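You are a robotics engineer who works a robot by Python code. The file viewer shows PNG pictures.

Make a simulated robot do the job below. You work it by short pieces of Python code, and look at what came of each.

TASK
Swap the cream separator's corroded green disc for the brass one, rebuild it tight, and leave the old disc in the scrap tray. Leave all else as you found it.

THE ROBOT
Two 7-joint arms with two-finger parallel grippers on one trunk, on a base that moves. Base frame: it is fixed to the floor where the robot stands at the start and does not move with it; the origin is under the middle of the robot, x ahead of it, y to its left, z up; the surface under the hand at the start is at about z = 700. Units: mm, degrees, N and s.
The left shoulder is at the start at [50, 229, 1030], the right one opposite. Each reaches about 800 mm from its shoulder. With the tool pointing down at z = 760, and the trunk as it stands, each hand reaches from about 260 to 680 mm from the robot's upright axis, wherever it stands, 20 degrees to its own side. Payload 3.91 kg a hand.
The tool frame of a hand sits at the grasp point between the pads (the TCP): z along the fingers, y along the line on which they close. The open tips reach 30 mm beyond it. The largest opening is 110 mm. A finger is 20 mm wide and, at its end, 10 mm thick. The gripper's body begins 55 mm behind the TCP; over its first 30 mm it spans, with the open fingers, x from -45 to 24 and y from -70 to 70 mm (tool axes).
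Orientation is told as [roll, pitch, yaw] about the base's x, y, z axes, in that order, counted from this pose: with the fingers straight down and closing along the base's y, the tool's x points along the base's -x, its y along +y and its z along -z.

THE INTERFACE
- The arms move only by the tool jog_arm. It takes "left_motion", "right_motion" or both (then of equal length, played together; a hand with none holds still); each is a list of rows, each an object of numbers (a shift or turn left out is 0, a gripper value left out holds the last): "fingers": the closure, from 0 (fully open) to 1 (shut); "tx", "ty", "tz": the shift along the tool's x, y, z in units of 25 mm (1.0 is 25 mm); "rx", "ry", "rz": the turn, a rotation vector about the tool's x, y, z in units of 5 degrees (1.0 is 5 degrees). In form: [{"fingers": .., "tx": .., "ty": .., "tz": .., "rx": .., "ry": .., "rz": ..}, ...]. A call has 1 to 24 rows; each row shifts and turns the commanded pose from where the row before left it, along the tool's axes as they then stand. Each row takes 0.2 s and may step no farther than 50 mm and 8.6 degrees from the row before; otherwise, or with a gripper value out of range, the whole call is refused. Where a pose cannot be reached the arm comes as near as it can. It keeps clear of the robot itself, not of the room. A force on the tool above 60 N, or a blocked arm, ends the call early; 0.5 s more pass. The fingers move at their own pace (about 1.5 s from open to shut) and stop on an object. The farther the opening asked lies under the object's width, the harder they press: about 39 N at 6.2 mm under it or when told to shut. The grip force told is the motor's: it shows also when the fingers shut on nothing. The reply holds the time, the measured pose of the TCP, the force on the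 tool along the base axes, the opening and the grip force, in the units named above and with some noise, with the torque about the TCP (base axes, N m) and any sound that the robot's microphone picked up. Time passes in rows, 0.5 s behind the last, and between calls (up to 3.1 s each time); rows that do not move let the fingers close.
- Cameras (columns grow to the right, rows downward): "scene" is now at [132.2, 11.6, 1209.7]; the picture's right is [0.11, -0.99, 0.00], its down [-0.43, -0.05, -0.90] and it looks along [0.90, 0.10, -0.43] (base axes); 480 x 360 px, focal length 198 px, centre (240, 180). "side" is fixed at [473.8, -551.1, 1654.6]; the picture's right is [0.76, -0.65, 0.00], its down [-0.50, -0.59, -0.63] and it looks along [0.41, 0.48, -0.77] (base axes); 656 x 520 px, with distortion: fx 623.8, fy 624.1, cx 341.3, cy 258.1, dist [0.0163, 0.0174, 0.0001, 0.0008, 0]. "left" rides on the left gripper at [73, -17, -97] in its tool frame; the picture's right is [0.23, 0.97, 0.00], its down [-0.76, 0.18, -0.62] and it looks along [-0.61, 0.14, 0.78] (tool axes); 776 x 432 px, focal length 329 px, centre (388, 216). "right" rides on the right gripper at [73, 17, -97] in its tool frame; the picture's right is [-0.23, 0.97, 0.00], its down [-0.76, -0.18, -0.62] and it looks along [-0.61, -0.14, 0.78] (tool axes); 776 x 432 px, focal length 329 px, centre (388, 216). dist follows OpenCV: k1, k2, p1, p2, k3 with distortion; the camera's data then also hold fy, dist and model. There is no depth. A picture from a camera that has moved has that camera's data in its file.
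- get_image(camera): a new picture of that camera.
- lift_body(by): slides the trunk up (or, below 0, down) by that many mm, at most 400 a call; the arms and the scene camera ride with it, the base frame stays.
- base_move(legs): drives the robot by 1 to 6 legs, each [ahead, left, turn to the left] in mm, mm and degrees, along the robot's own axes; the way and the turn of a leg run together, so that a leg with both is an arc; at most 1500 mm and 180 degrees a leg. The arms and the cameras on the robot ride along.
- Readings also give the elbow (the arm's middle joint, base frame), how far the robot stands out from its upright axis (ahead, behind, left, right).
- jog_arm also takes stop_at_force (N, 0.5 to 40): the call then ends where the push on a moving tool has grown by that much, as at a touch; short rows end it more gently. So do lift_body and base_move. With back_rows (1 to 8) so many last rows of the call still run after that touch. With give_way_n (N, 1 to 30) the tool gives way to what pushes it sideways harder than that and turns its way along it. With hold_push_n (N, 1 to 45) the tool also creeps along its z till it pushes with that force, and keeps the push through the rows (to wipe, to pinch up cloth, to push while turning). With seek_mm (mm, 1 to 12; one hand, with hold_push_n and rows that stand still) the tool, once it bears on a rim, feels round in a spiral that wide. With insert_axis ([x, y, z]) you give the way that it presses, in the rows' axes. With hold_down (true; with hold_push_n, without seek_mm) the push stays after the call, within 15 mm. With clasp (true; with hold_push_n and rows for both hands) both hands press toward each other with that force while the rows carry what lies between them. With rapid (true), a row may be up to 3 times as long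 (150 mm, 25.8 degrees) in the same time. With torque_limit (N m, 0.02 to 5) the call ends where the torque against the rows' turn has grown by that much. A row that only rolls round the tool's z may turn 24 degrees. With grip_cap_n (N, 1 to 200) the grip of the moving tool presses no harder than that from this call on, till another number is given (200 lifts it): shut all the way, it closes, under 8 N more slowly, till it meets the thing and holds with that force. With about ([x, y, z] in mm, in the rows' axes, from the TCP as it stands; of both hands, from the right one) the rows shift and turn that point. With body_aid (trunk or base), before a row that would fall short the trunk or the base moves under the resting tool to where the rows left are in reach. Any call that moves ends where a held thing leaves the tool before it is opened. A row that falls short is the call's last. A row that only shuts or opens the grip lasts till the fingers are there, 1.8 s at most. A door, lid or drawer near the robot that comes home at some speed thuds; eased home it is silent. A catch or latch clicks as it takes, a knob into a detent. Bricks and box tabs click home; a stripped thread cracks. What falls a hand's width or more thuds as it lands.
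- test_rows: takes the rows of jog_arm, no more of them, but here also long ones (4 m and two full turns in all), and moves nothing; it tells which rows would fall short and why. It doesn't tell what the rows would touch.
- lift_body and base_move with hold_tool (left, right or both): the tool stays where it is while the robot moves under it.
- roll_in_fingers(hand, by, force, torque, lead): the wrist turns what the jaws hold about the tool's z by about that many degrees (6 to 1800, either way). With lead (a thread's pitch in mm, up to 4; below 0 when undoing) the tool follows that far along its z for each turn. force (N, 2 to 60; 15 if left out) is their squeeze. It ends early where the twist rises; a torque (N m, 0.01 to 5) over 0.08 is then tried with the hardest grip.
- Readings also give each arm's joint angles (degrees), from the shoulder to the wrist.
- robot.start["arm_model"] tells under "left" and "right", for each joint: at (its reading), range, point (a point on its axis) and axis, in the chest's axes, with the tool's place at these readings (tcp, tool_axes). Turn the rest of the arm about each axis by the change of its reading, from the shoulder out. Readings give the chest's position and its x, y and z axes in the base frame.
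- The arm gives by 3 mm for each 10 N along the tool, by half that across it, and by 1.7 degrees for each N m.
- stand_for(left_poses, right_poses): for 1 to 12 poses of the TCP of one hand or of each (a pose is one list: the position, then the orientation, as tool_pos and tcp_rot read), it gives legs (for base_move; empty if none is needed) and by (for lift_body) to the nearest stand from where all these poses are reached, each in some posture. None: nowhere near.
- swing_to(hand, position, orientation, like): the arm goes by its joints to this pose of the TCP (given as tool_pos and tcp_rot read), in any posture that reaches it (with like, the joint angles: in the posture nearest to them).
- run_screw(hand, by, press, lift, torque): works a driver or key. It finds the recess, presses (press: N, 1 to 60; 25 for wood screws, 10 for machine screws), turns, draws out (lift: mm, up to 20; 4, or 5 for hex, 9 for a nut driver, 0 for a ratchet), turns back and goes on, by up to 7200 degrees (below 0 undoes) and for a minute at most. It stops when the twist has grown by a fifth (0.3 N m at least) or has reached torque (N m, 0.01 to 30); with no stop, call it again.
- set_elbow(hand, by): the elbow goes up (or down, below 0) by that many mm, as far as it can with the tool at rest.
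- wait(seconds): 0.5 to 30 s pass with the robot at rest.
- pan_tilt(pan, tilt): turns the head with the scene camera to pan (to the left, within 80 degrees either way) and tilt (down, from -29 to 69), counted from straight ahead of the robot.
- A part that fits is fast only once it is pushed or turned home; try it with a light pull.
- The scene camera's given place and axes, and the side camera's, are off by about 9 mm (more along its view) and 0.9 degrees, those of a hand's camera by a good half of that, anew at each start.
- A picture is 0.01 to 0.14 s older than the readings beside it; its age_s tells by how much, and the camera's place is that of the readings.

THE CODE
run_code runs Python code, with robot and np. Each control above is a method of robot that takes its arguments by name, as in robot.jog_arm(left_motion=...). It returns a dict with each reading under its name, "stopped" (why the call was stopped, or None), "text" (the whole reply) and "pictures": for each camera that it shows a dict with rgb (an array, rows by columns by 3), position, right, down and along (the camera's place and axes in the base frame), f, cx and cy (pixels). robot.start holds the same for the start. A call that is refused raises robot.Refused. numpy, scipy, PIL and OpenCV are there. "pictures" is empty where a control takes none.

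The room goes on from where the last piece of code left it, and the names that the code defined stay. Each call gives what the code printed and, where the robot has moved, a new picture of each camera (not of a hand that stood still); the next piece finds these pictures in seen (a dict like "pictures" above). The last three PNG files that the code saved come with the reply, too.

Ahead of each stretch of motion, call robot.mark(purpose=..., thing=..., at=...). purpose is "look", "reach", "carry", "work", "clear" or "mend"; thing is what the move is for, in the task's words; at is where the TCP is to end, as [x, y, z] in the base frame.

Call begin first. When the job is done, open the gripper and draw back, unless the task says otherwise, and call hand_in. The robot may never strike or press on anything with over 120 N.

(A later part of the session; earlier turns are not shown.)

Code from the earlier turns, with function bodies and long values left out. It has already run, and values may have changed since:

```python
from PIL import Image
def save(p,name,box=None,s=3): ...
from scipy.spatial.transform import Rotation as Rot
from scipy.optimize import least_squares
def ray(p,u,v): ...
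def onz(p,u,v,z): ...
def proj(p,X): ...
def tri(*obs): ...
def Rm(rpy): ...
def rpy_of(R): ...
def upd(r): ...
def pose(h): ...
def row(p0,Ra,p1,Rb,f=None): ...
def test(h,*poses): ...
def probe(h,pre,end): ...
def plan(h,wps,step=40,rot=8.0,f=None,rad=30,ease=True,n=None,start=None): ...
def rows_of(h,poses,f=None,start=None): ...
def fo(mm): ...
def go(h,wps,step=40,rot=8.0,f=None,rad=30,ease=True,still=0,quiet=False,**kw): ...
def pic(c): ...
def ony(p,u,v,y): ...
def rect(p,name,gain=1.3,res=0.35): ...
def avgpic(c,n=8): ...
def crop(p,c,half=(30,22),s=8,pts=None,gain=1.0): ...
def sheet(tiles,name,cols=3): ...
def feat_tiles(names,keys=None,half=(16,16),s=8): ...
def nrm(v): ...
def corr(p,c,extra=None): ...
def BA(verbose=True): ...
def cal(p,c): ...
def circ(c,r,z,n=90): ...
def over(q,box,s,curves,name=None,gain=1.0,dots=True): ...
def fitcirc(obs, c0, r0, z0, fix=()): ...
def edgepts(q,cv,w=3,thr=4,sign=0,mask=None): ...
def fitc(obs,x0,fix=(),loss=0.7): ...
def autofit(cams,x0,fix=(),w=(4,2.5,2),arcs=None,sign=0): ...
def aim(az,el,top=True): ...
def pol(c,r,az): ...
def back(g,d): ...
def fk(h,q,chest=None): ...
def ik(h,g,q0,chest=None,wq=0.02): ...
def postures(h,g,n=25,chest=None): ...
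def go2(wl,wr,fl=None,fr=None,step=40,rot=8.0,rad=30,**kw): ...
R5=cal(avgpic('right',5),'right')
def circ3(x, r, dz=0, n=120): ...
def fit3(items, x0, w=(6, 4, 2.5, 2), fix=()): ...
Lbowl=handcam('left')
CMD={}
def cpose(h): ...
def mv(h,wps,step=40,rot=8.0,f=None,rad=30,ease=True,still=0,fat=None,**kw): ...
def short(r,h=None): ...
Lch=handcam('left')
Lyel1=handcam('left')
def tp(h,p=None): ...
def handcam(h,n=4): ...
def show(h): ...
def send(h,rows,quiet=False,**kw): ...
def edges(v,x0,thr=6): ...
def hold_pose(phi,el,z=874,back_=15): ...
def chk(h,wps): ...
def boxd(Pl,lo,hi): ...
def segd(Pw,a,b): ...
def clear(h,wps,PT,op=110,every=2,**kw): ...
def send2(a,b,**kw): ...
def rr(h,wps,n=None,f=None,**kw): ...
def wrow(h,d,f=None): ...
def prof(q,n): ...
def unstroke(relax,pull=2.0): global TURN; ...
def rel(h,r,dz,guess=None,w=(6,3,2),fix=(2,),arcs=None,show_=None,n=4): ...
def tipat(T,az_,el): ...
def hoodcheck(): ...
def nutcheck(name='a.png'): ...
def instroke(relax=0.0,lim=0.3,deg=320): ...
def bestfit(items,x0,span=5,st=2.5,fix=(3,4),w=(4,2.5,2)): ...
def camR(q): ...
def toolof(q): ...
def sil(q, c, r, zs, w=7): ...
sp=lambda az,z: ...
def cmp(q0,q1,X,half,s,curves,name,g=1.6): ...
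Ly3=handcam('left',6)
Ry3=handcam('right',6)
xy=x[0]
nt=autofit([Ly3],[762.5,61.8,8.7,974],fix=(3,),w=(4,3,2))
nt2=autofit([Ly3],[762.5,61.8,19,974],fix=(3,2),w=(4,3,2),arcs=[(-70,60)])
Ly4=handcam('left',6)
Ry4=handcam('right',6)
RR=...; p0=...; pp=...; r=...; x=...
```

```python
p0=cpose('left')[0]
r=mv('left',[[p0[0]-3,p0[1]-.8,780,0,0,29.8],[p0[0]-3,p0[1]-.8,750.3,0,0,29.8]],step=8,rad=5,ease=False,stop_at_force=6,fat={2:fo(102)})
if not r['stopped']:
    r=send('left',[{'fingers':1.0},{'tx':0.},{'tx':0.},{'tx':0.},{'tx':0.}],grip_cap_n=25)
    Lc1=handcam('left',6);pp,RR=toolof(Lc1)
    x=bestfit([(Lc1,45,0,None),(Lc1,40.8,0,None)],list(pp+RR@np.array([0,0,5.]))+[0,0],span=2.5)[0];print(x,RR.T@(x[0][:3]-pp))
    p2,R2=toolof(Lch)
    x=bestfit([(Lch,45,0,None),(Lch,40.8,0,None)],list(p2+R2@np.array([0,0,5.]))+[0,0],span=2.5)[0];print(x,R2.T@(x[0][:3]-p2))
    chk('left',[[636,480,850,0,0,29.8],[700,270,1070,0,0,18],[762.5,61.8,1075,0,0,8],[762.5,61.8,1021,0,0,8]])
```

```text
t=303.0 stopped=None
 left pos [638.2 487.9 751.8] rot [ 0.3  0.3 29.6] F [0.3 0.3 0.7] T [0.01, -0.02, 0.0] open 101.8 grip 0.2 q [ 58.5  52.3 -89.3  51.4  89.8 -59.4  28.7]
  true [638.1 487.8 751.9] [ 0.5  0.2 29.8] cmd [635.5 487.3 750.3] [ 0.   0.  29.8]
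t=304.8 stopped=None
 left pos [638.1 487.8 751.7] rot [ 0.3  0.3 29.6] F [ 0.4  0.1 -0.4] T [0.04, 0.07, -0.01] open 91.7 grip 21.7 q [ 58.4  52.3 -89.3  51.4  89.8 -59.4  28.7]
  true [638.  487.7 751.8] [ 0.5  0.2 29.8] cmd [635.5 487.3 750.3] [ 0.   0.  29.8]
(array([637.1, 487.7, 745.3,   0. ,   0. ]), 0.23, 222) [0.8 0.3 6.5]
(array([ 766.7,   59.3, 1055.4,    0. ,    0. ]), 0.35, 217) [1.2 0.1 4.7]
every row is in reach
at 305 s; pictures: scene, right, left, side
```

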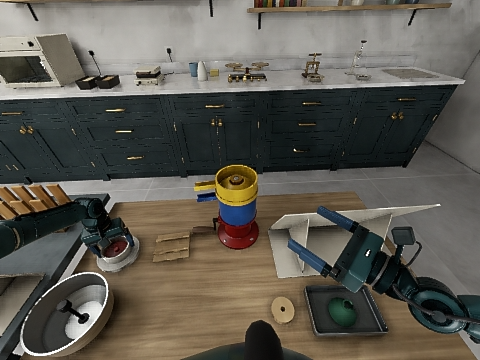

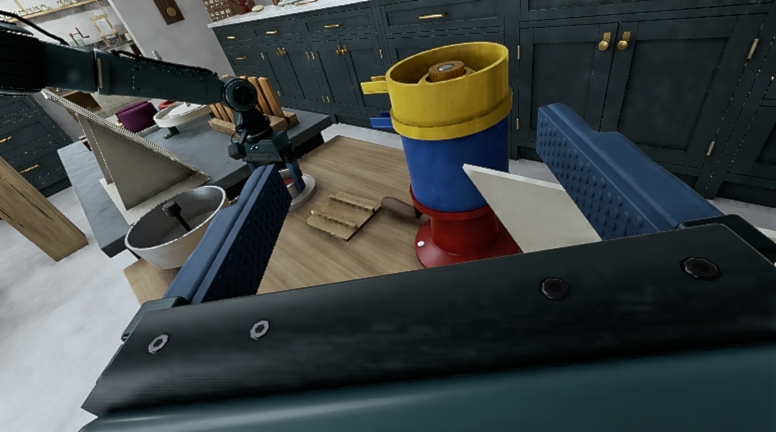

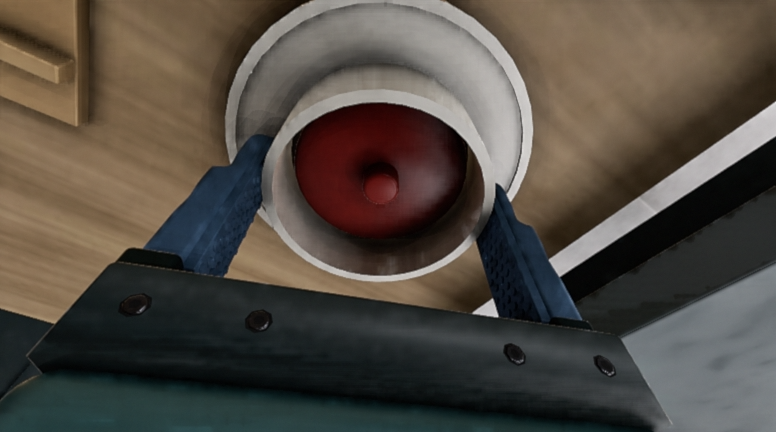

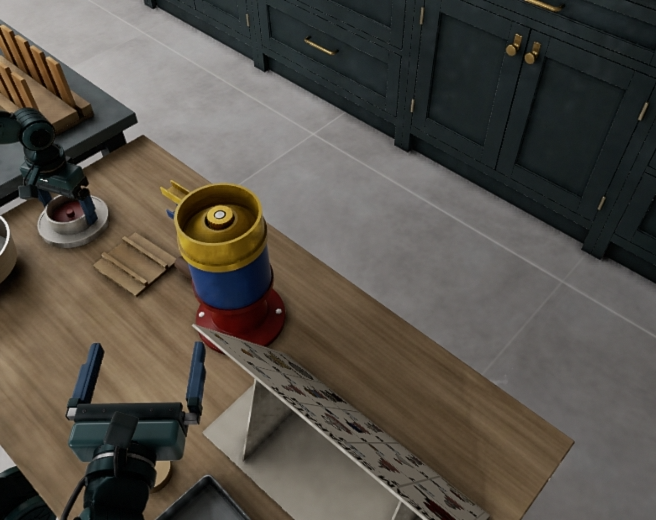

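```python
robot.mark(purpose='carry',thing='float chamber with float',at=[763,61.8,1023])
r=mv('left',[[636,484,850,0,0,29.8],[700,280,1062,0,0,18],[760.5,61.8,1068,0,0,8],[760.5,61.8,1041,0,0,8]],step=32,rad=22)
Lc2=handcam('left',6);Rc2=handcam('right',6);pp,RR=toolof(Lc2)
x=bestfit([(Lc2,45,0,None),(Lc2,40.8,0,None)],list(pp+RR@np.array([0.8,0.3,6.5]))+[0,0],span=0)[0];print(x,RR.T@(x[0][:3]-pp))
xc=x[0]
Sd=cal(avgpic('side',8),'side');Sc=cal(avgpic('scene',8),'scene')
for q in (Rc2,Sd,Sc):
    sil(q,[762.5,61.8],64,[950,958,966]);sil(q,[762.5,61.8],69.5,[926,930,994,997,1000]);sil(q,[762.5,61.8],45,[1015,1025]);print()
over(Lc2,(200,0,620,300),3,[circ3(xc,45),circ3(xc,69.5,-31.4),circ([762.5,61.8],69,936),circ([762.5,61.8],64,978.5)],'a.png',1.0)
over(Rc2,(320,0,560,200),4.5,[circ3(xc,69.5,-46.4),circ([762.5,61.8],64,978.5)],'b.png',1.2)
```

```text
t=309.6 stopped=None
 left pos [ 760.6   63.8 1040.9] rot [0.2 0.3 7.7] F [ 0.6 -0.1 -1.5] T [-0.02, -0.01, -0.03] open 91.7 grip 22.4 q [ 90.    5.2 -84.1  44.6  85.9 -94.5  47. ]
  true [ 760.    63.4 1042.6] [0.3 0.4 7.8] cmd [ 760.5   61.8 1041. ] [0. 0. 8.]
(array([ 759.3,   63.7, 1035.9,    0. ,    0. ]), 0.25, 220) [0.6 0.3 6.8]
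view az 45 [(950, -0.0, 65.8), (958, 0.0, 65.8), (966, 0.1, 65.6)]
view az 45 [(926, -0.2, 69.9), (930, -0.2, 70.0), (994, 2.3, 70.4), (997, 2.3, 70.4), (1000, 2.3, 70.4)]
view az 45 [(1015, -1.5, 49.9), (1025, 1.6, 46.8)]

view az 65 [(950, -0.9, 66.7), (958, 0.5, 65.8), (966, 4.9, 64.2)]
view az 65 [(926, -2.0, 67.4), (930, -2.0, 67.7), (994, 1.9, 70.4), (997, 1.8, 70.4), (1000, 1.7, 70.5)]
view az 65 [(1015, -2.4, 40.9), (1025, -0.6, 42.9)]

view az 7 [(950, 2.8, 60.4), (958, 1.7, 63.0), (966, 1.4, 67.5)]
view az 7 [(926, -4.1, 67.5), (930, -4.2, 67.4), (994, -0.1, 71.2), (997, 0.1, 71.3), (1000, 0.2, 71.5)]
view az 7 [(1015, 0.4, 46.4), (1025, 0.1, 46.4)]
at 310 s; pictures: scene, left, side, a.png, b.png
```

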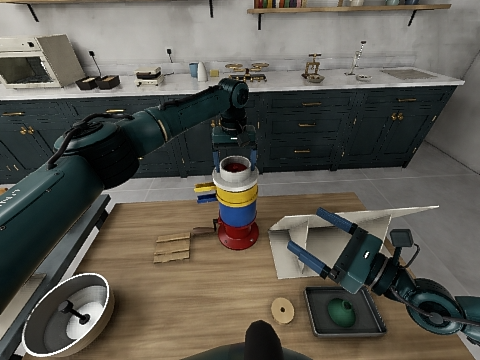

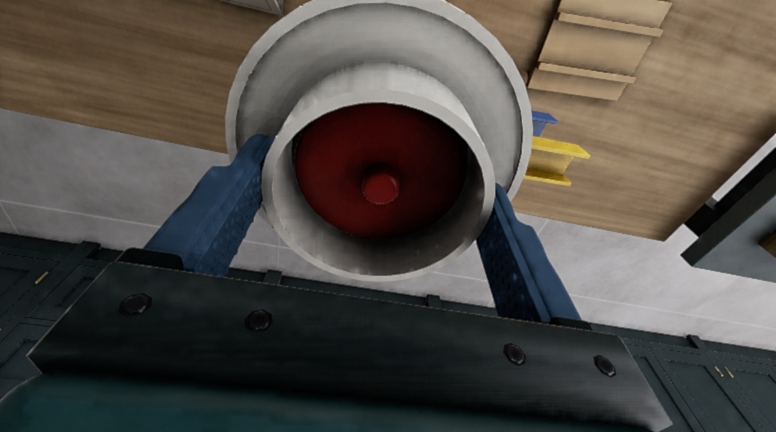

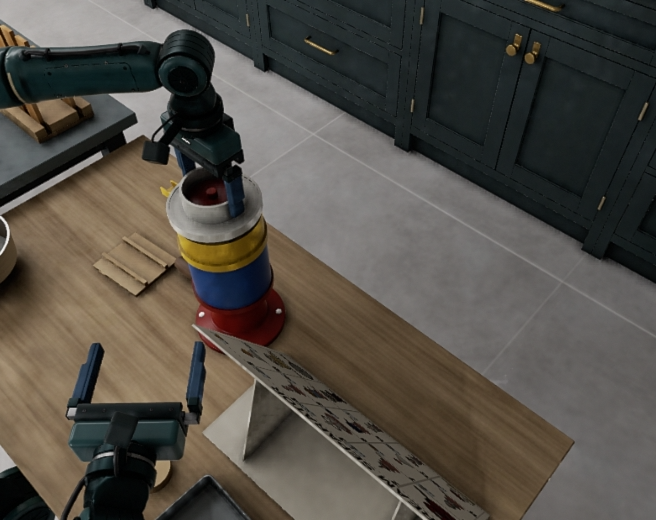

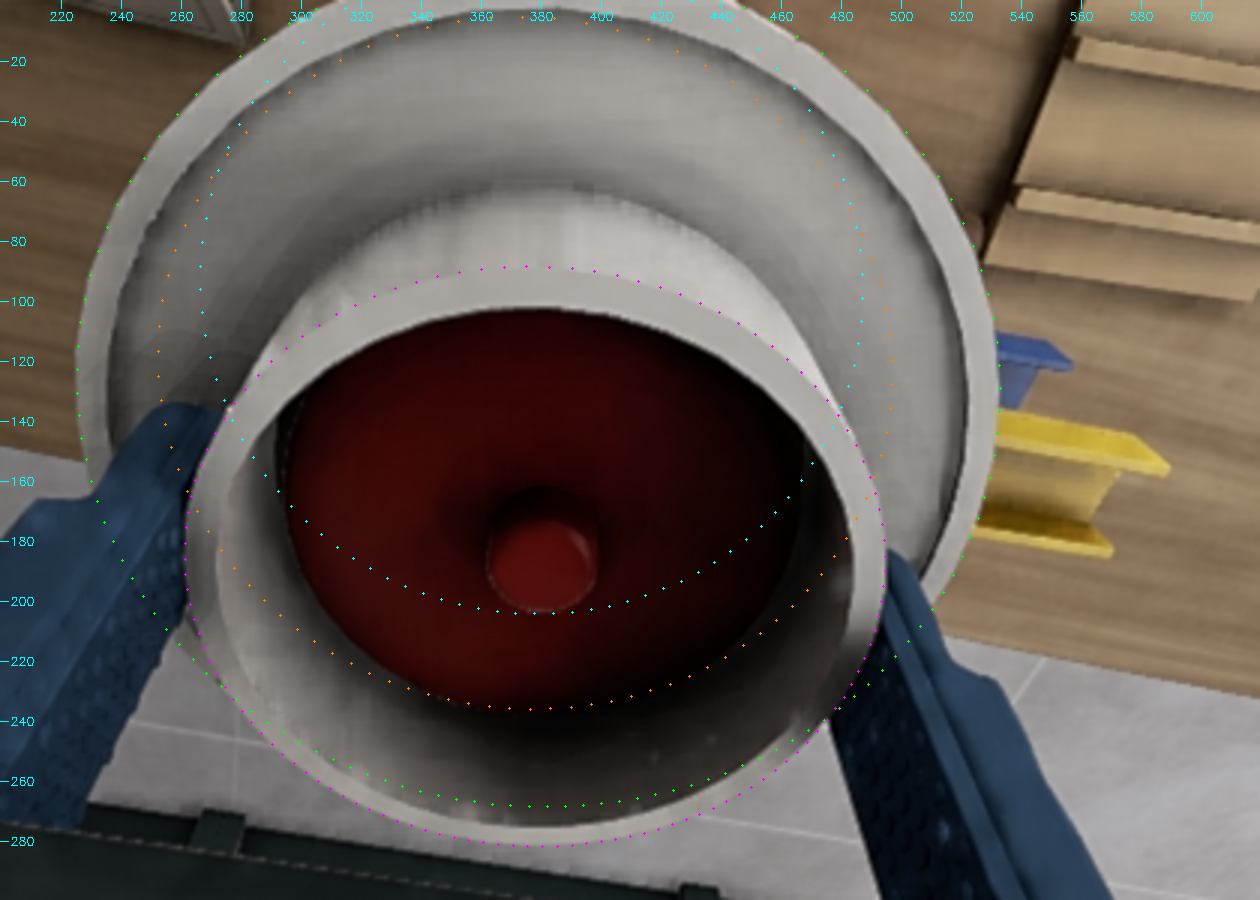

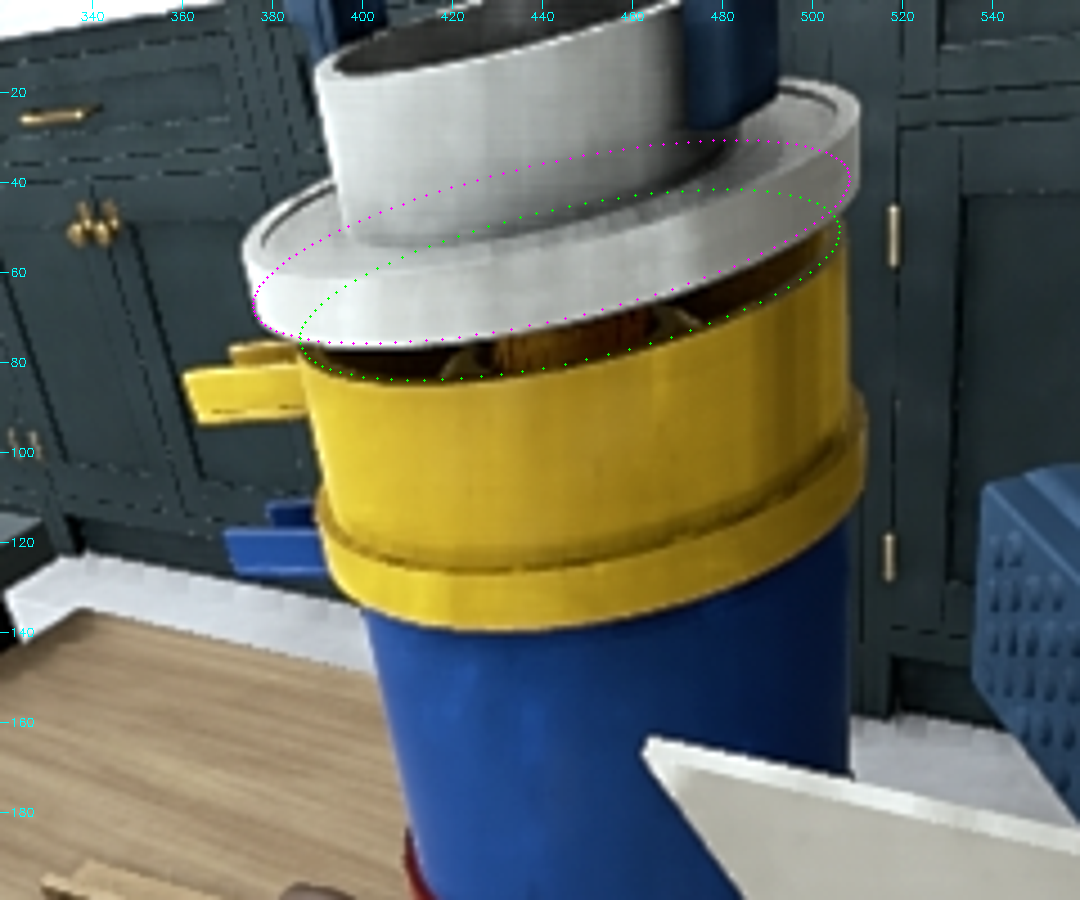

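```python
p0=cpose('left')[0]
r=mv('left',[[p0[0]+2.8,p0[1]-1.5,1036,0,-.1,8],[p0[0]+2.8,p0[1]-1.5,1014,0,-.1,8]],step=4,rad=2,ease=False,stop_at_force=5)
Lc3=handcam('left',6);Rc3=handcam('right',6);pp,RR=toolof(Lc3)
x=bestfit([(Lc3,45,0,None),(Lc3,40.8,0,None)],list(pp+RR@np.array([0.8,0.3,6.5]))+[0,0],span=0)[0];print(x,RR.T@(x[0][:3]-pp))
cmp(R5,Rc3,[762,70,960],(90,70),3.5,[circ([762.5,61.8],69.5,970),circ([762.5,61.8],69,921)],'b.png',1.1)
for q in (R5,Rc3):
    sil(q,[762.5,61.8],64,[850,870,950,958]);sil(q,[762.5,61.8],69.5,[926,930,975,979]);print()
```

```text
t=311.4 stopped=stopped in row 7 (left hand): the force on the tool changed by as much as was asked; the commanded pose now lies on the row's line, as far along as the tool got
 left pos [ 764.    60.9 1022.5] rot [0.2 0.3 7.7] F [-0.1  0.3 -1.7] T [0.0, 0.01, 0.01] open 91.7 grip 21.8 q [ 88.3   3.9 -84.2  42.3  84.7 -92.9  46. ]
  true [ 764.1   60.5 1024.4] [0.3 0.4 7.9] cmd [ 764.1   60.5 1024.4] [0.3 0.4 7.9]
(array([ 763.4,   60.7, 1017.7,    0. ,    0. ]), 0.26, 219) [0.7 0.3 6.7]
view az 44 [(850, -0.3, 64.1), (870, -1.7, 65.5), (950, -0.0, 65.6), (958, -0.1, 65.6)]
view az 44 [(926, -0.0, 69.7), (930, -0.1, 69.8), (975, -2.9, 72.8), (979, -0.3, 70.5)]

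view az 45 [(850, -1.8, 64.2), (870, -3.0, 65.4), (950, -0.8, 65.7), (958, -0.9, 65.7)]
view az 45 [(926, -0.9, 69.7), (930, -1.0, 69.8), (975, -2.5, 70.4), (979, -2.5, 70.5)]
at 311 s; pictures: scene, right, left, side, b.png
```

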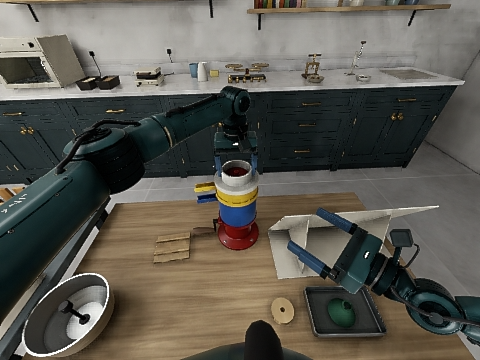

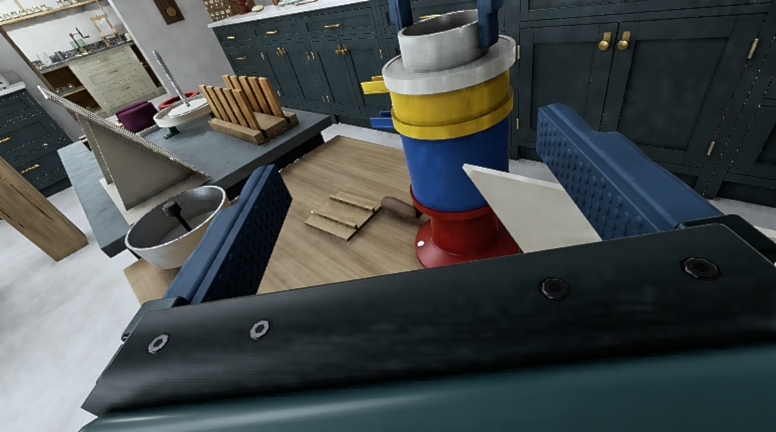

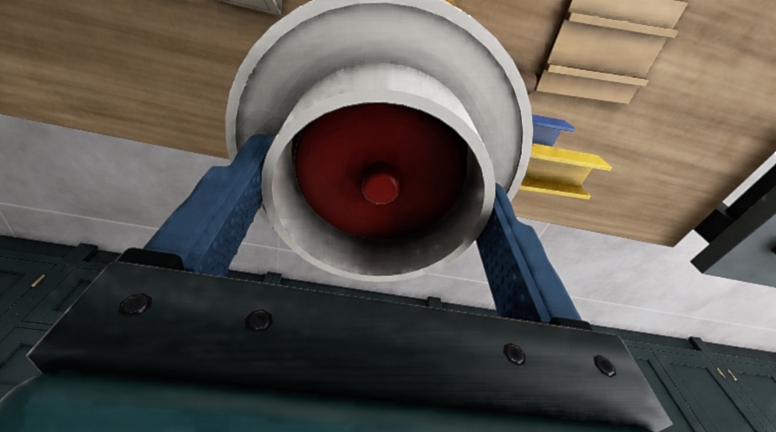

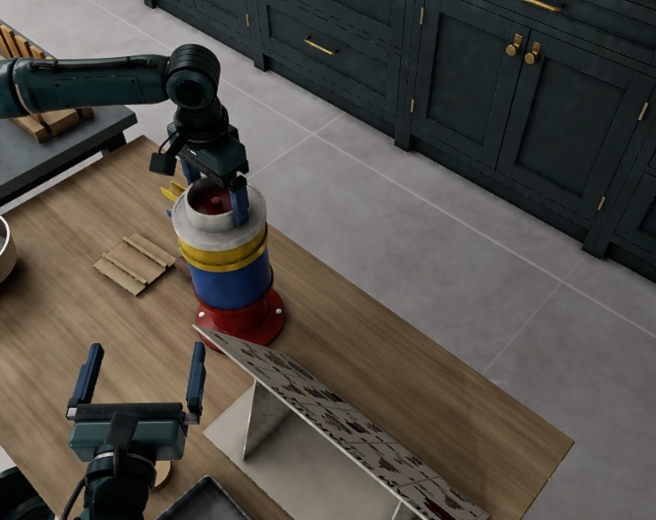

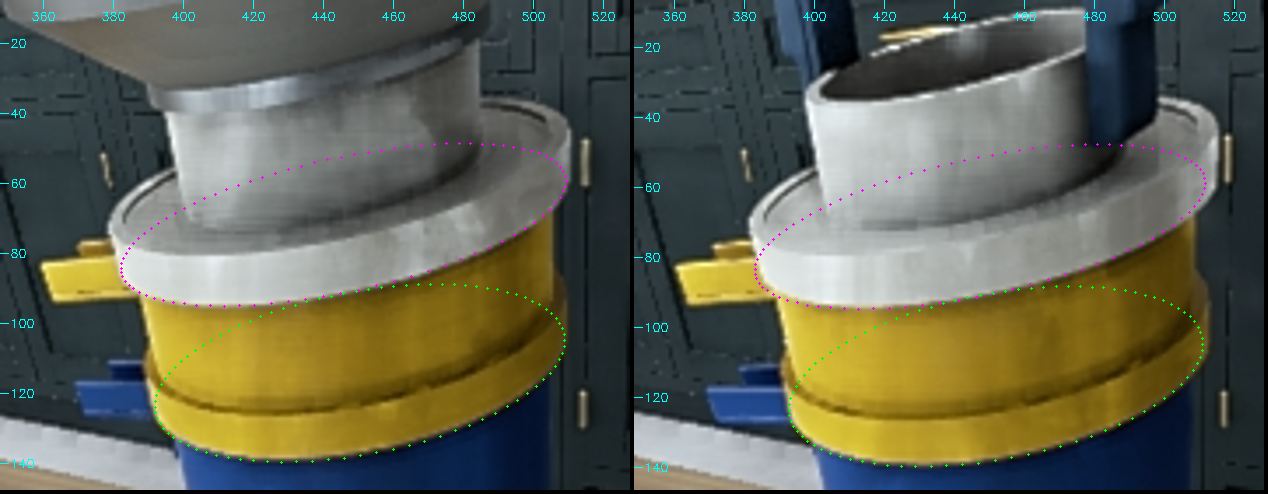

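```python
robot.mark(purpose='clear',thing='float chamber',at=[763.3,61.2,1065])
r=send('left',[wrow('left',[-.7,.6,-1.0]),{'fingers':fo(105)}],quiet=True,grip_cap_n=200);print(r['left_opening'],r['left_ft_force'])
p0=cpose('left')[0]
Bp=[345.2,500.7,783,-7.5,0,70]
wp=[[p0[0],p0[1],1072,0,0,8],[540,330,1000,-3,0,42],back(Bp,95),back(Bp,55)]
chk('left',wp)
if r['left_opening']>100:
    robot.mark(purpose='reach',thing='bowl',at=Bp[:3])
    r=mv('left',wp,step=38,rad=20,fat={4:fo(24)})
    Lw0=handcam('left',6);pp,RR=toolof(Lw0)
    items=[(Lw0,91.6,0,None),(Lw0,88.4,0,None)]
    res=bestfit(items,[430,470,789.5,0,0],span=5)
    for x in res[:4]: print(x,RR.T@(x[0][:3]-pp))
    xw=res[0][0]
    over(Lw0,(0,0,460,320),2.7,[circ3(xw,91.6),circ3(xw,88.4)],'a.png',1.0)
    p2,R2=toolof(Lbowl);print(p2,rpy_of(R2))
    Image.fromarray(Lbowl['rgb']).save('b.png')
```

```text
105.4 [0.3, 1.0, 1.1]
every row is in reach
t=317.2 stopped=None
 left pos [340.6 504.8 834.1] rot [-7.8  0.1 69.7] F [ 0.9 -0.2  0. ] T [0.01, -0.01, -0.01] open 23.7 grip 0.1 q [  63.5  113.1 -112.3  116.7   79.2  -36.4   74.8]
  true [339.8 504.7 834.2] [-7.8  0.2 69.9] cmd [338.5 503.2 837.5] [-7.5  0.  70. ]
(array([433.8, 473. , 793.1,   0. ,   0. ]), 0.42, 92) [ -2.6 -92.6  54.2]
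(array([434.4, 473. , 790.2,   0. ,   0. ]), 0.24, 68) [ -2.8 -92.8  57.2]
(array([434.4, 473.2, 790. ,   0. ,   0. ]), 0.25, 65) [ -3.  -92.7  57.3]
(array([430.5, 470.3, 793.2,   0. ,   0. ]), 0.25, 56) [  1.  -90.5  53.8]
[345.1 500.1 782.6] [-8.1 -0.9 70.1]
at 317 s; pictures: scene, right, left, side, a.png, b.png
```

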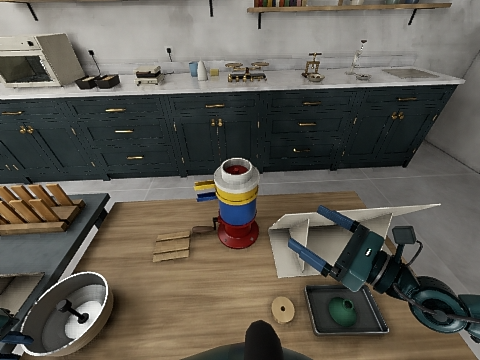

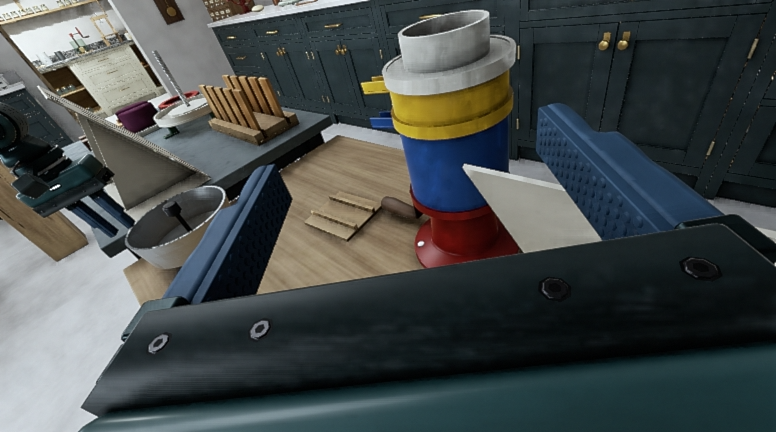

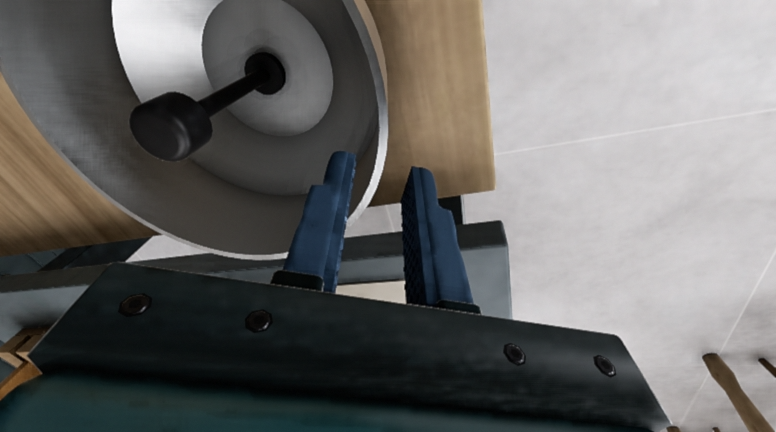

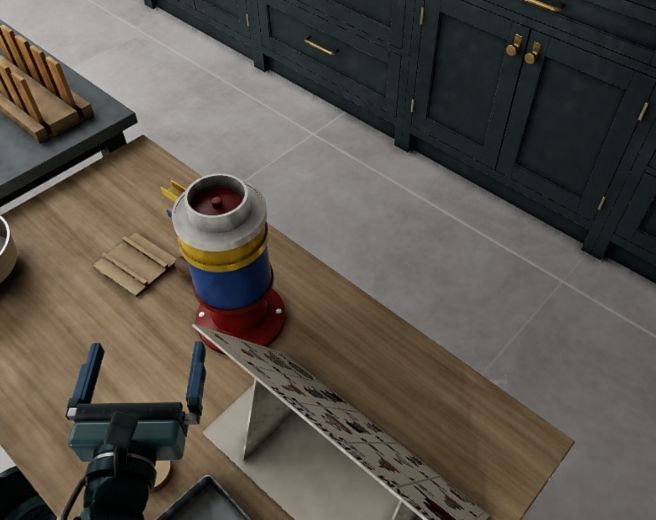

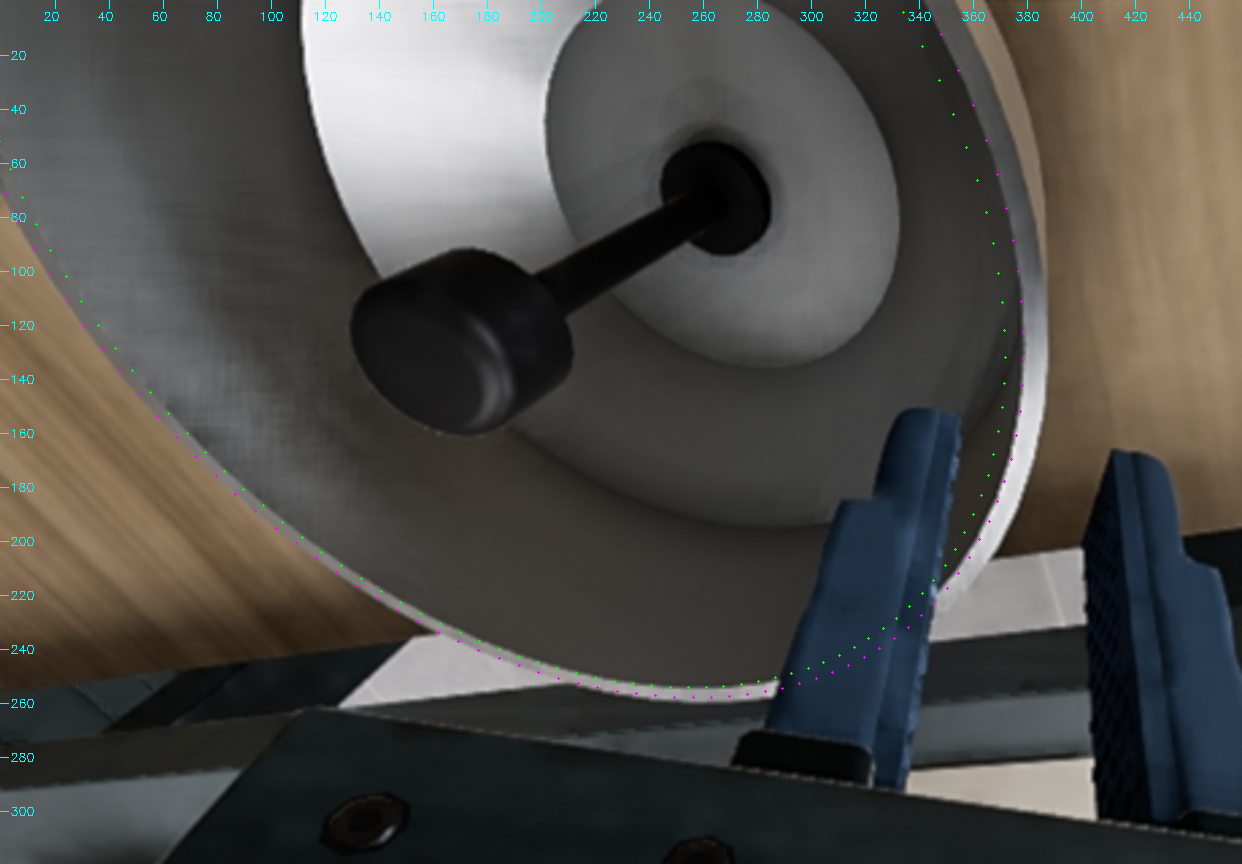

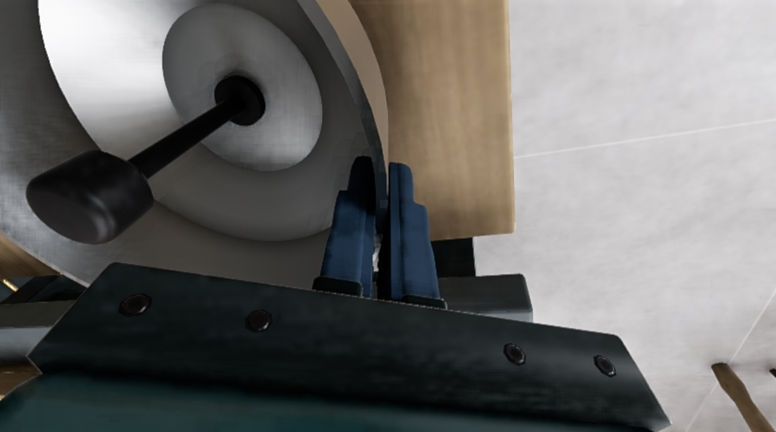

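```python
def ptfit(q,sets,x0,fix=(3,4)):
    x=np.array(x0,float);free=[k for k in range(5) if k not in fix]
    def f(y):
        xx=x.copy();xx[free]+=y;out=[]
        for r_,dz,pts in sets:
            pts=np.array(pts,float);cv=proj(q,circ3(xx,r_,dz,1440));i=np.argmin(((cv[None]-pts[:,None])**2).sum(2),1);t=cv[(i+1)%1440]-cv[i-1];t/=np.linalg.norm(t,axis=1)[:,None]
            d=pts-cv[i];out+=list(d[:,0]*t[:,1]-d[:,1]*t[:,0])
        return np.array(out)
    s=least_squares(f,np.zeros(len(free)),diff_step=None,jac=lambda y:np.stack([(f(y+.03*e)-f(y-.03*e))/.06 for e in np.eye(len(free))],1));x[free]+=s.x;return x,s.fun.round(1)
S=lambda L:[(u/2.7-.5,v/2.7-.5) for u,v in L]
outer=S([(1047,350),(1020,500),(945,610),(720,703),(520,668),(280,532),(100,345),(0,195)])
inner=S([(1023,350),(1000,490),(936,588),(720,688),(520,655),(924,0),(975,110)])
xw,e=ptfit(Lw0,[(91.6,0,outer),(88.4,0,inner)],[430,470,789.5,0,0]);print(xw,e)
x=fit3([(Lw0,91.6,0,None),(Lw0,88.4,0,None)],xw,w=(2.5,2),fix=(3,4));print(x)
pp,RR=toolof(Lw0);print(RR.T@(xw[:3]-pp))
over(Lw0,(0,0,460,320),2.7,[circ3(xw,91.6),circ3(xw,88.4)],'a.png',1.0)
fl=autofit([Lw0],[xw[0],xw[1],36,715],fix=(0,1),w=(10,6,3,2));print('floor',fl)
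```

```text
[429.9 471.5 795.8   0.    0. ] [-1.3 -1.8 -0.4 -0.8 -0.2 -0.1  0.7 -1.   0.3 -0.1  1.9  0.8  1.1  0.6  0.7]
(array([429.7, 471.2, 795.8,   0. ,   0. ]), 0.42, 117)
[  0.1 -89.9  51.1]
floor (array([429.9, 471.5,  44.4, 713.4]), 0.24, 97)
at 317 s; pictures: a.png
```

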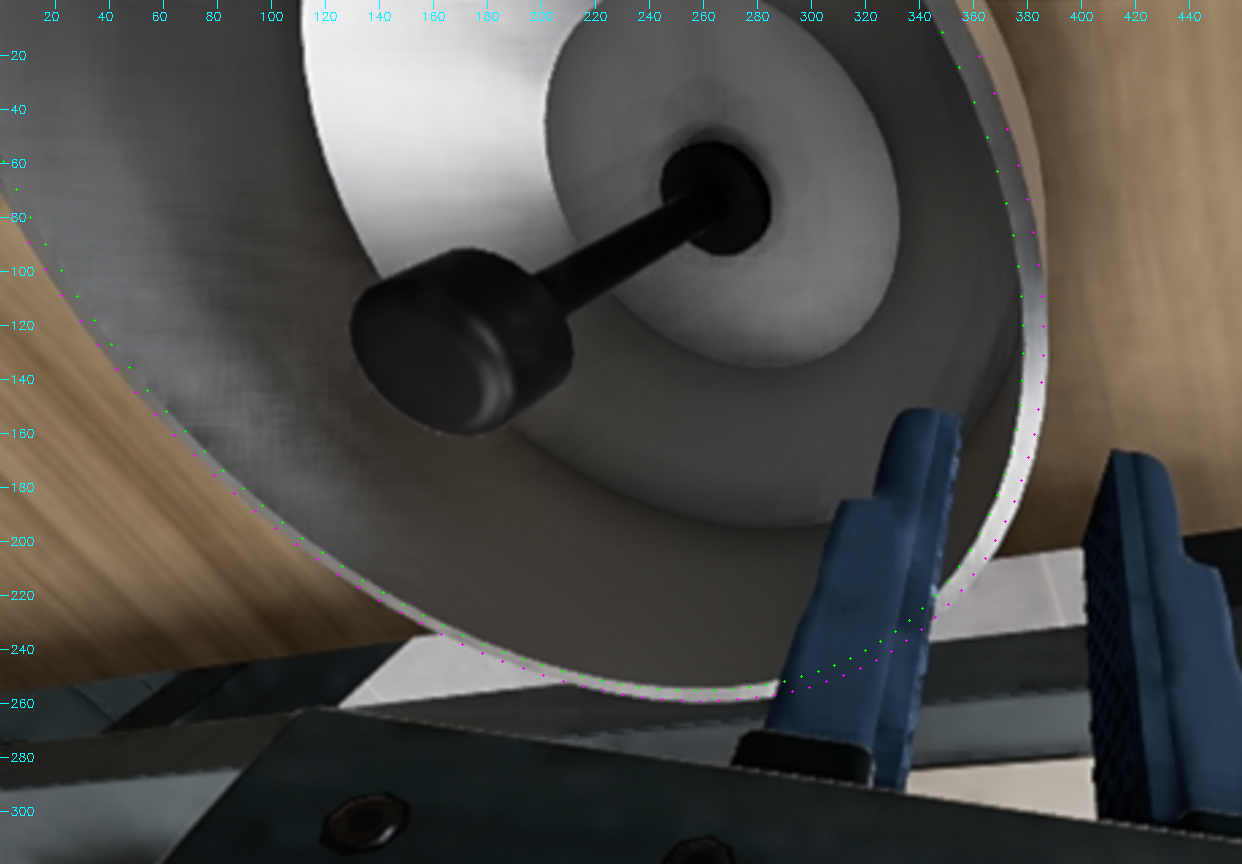

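```python
p2,R2=toolof(Lbowl)
f2=autofit([Lbowl],[430,471,44.4,713.4],fix=(2,),w=(10,6,3,2));print('floor in old pic',f2,R2.T@(np.array([f2[0][0],f2[0][1],f2[0][3]])-p2))
p0=cpose('left')[0]
tg=p0+np.array([7.0,-3.4,-52.0])
r=mv('left',[list(tg)+[-7.3,0,70]],step=8,ease=False,stop_at_force=6)
Lw1=handcam('left',6);pp,RR=toolof(Lw1)
f3=autofit([Lw1],[430,471,44.4,713.4],fix=(2,),w=(10,6,3,2));print('floor now',f3,RR.T@(np.array([f3[0][0],f3[0][1],f3[0][3]])-pp))
```

```text
floor in old pic (array([428.8, 471.9,  44.4, 711.8]), 0.23, 109) [ -0.8 -77.4  82.6]
t=319.6 stopped=None
 left pos [349.1 499.8 780.2] rot [-7.8  0.1 69.7] F [ 0.8  0.2 -0.2] T [0.01, 0.0, 0.01] open 23.7 grip 0.1 q [  62.   102.8 -119.2  109.9   73.1  -27.6   83.5]
  true [350.2 500.6 780.4] [-7.9 -0.  69.9] cmd [345.5 499.8 785.5] [-7.3  0.  70. ]
floor now (array([431. , 472.4,  44.4, 712.8]), 0.23, 108) [ -1.2 -75.4  78.7]
at 320 s; pictures: scene, left, side
```

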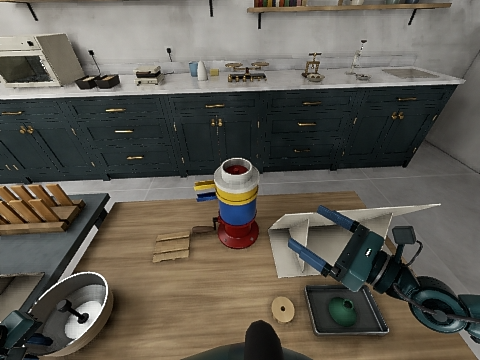

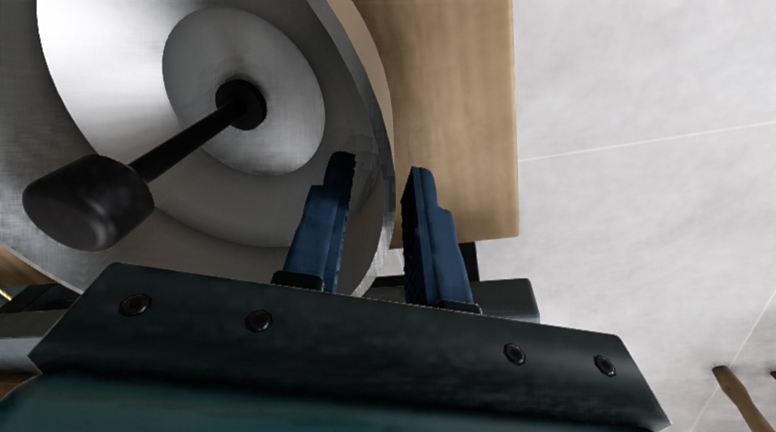

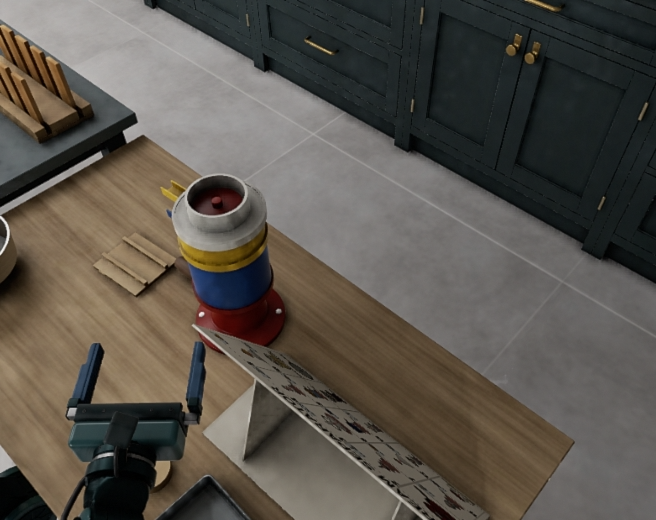

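```python
r=send('left',[{'fingers':1.0,'ty':2.0/25,'tz':-1.5/25},{'tx':0.},{'tx':0.},{'tx':0.},{'tx':0.}])
Lw2=handcam('left',6);pp,RR=toolof(Lw2)
f3=autofit([Lw2],[430,471,44.4,713.4],fix=(2,),w=(10,6,3,2));print('floor now',f3,RR.T@(np.array([f3[0][0],f3[0][1],f3[0][3]])-pp))
relb=np.array([f3[0][0],f3[0][1],f3[0][3]])-pp;print(relb,np.hypot(*relb[:2]))
def bowlpose(c,yaw,z,roll=-7.8):
    Rz=Rot.from_euler('z',yaw-rpy_of(RR)[2],degrees=True).as_matrix();d=Rz@relb
    return [c[0]-d[0],c[1]-d[1],z,roll,0,yaw]
print(bowlpose([763.3,61],30,1140))
chk('left',[[349,498,900,-7.8,0,68],[540,330,1140,-7.8,0,48],bowlpose([763.3,61],30,1145),bowlpose([763.3,61],30,1090)])
```

```text
t=320.7 stopped=None
 left pos [347.9 501.9 782.2] rot [-8.  -0.1 69.6] F [-0.6 -0.5 -0.8] T [-0.03, -0.16, -0.11] open 3.5 grip 38.8 q [  61.9  103.3 -119.2  110.2   73.2  -27.3   82.7]
  true [346.8 500.9 781.4] [-7.9  0.  69.6] cmd [343.4 500.5 786.8] [-7.3  0.  70. ]
floor now (array([430. , 472.3,  44.4, 712.1]), 0.25, 108) [ -2.2 -77.6  80.8]
[ 83.3 -28.6 -69.3] 88.03902134855915
[np.float64(717.420487913763), np.float64(136.1394679961263), 1140, -7.8, 0, 30]
every row is in reach
at 321 s; pictures: scene, left, side
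```

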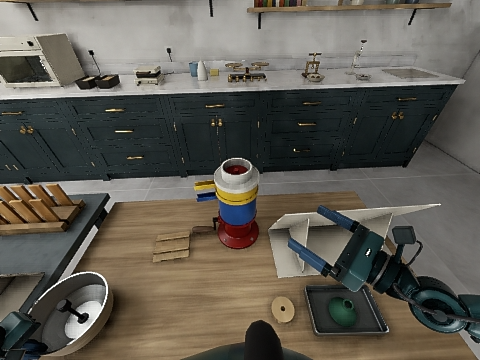

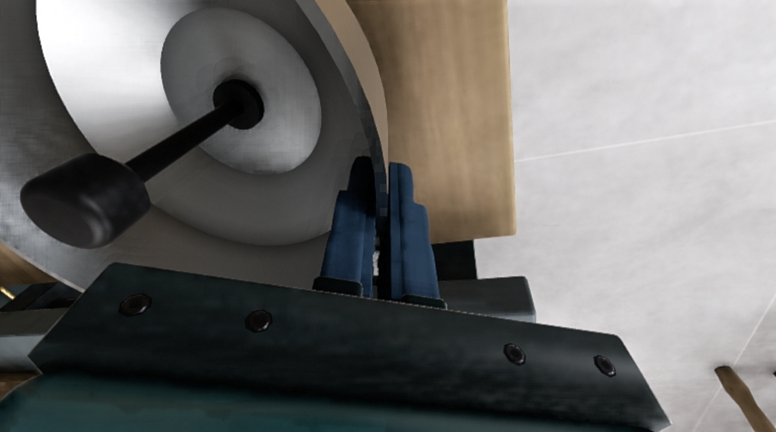

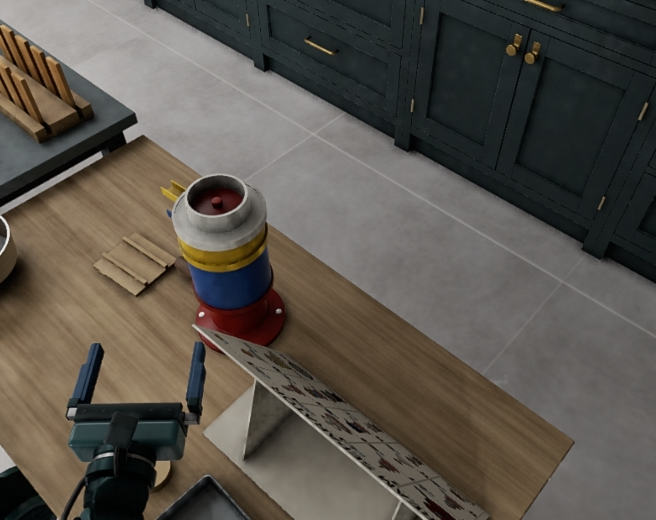

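```python
CMD['left']=tp('left')
robot.mark(purpose='carry',thing='bowl with plug',at=[717.4,136.1,1093])
g=bowlpose([763.0,61],30,1142,-8.1)
r=mv('left',[[349,498,890,-8.1,0,68],[540,330,1138,-8.1,0,48],g,g[:2]+[1113]+g[3:]],step=28,rad=24)
Lw3=handcam('left',6);Rw3=handcam('right',6);pp,RR=toolof(Lw3)
gs=pp+RR@np.array([-2.2,-77.6,80.8])
f3=autofit([Lw3],[gs[0],gs[1],44.4,gs[2]],fix=(2,),w=(10,6,3,2));print('floor now',f3,RR.T@(np.array([f3[0][0],f3[0][1],f3[0][3]])-pp))
Sd=cal(avgpic('side',8),'side');Sc=cal(avgpic('scene',8),'scene')
c=f3[0][:2];zf=f3[0][3]
over(Rw3,(340,0,560,120),5.5,[circ([763.3,61],45,1016.4),circ(c,39,zf-13)],'a.png',1.2)
t1=over(Sd,(150,90,290,250),5,[circ([763.3,61],45,1016.4),circ(c,39,zf-13),circ(c,91.6,zf+82.4)],None,1.2)
u=proj(Sc,[763,61,1050])[0].astype(int)
t2=over(Sc,(u[0]-42,u[1]-48,u[0]+42,u[1]+48),8.3,[circ([763.3,61],45,1016.4),circ(c,39,zf-13),circ(c,91.6,zf+82.4)],None,1.2)
sheet([t1,t2],'b.png',2)
```

```text
t=327.3 stopped=None
 left pos [ 718.9  134.6 1109.6] rot [-7.6  0.  30.5] F [-0.9 -0.8 -3.1] T [0.26, 0.13, 0.03] open 3.5 grip 38.6 q [ 91.7  26.7 -73.8  73.2  88.2 -99.2  77.2]
  true [ 719.6  133.9 1108.8] [-7.6 -0.  30.5] cmd [ 717.1  136.1 1113. ] [-8.1  0.  30. ]
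floor now (array([ 766.1,   60.2,   44.4, 1039.1]), 0.27, 102) [ -2.6 -77.2  80.6]
at 327 s; pictures: scene, left, side, a.png, b.png
```

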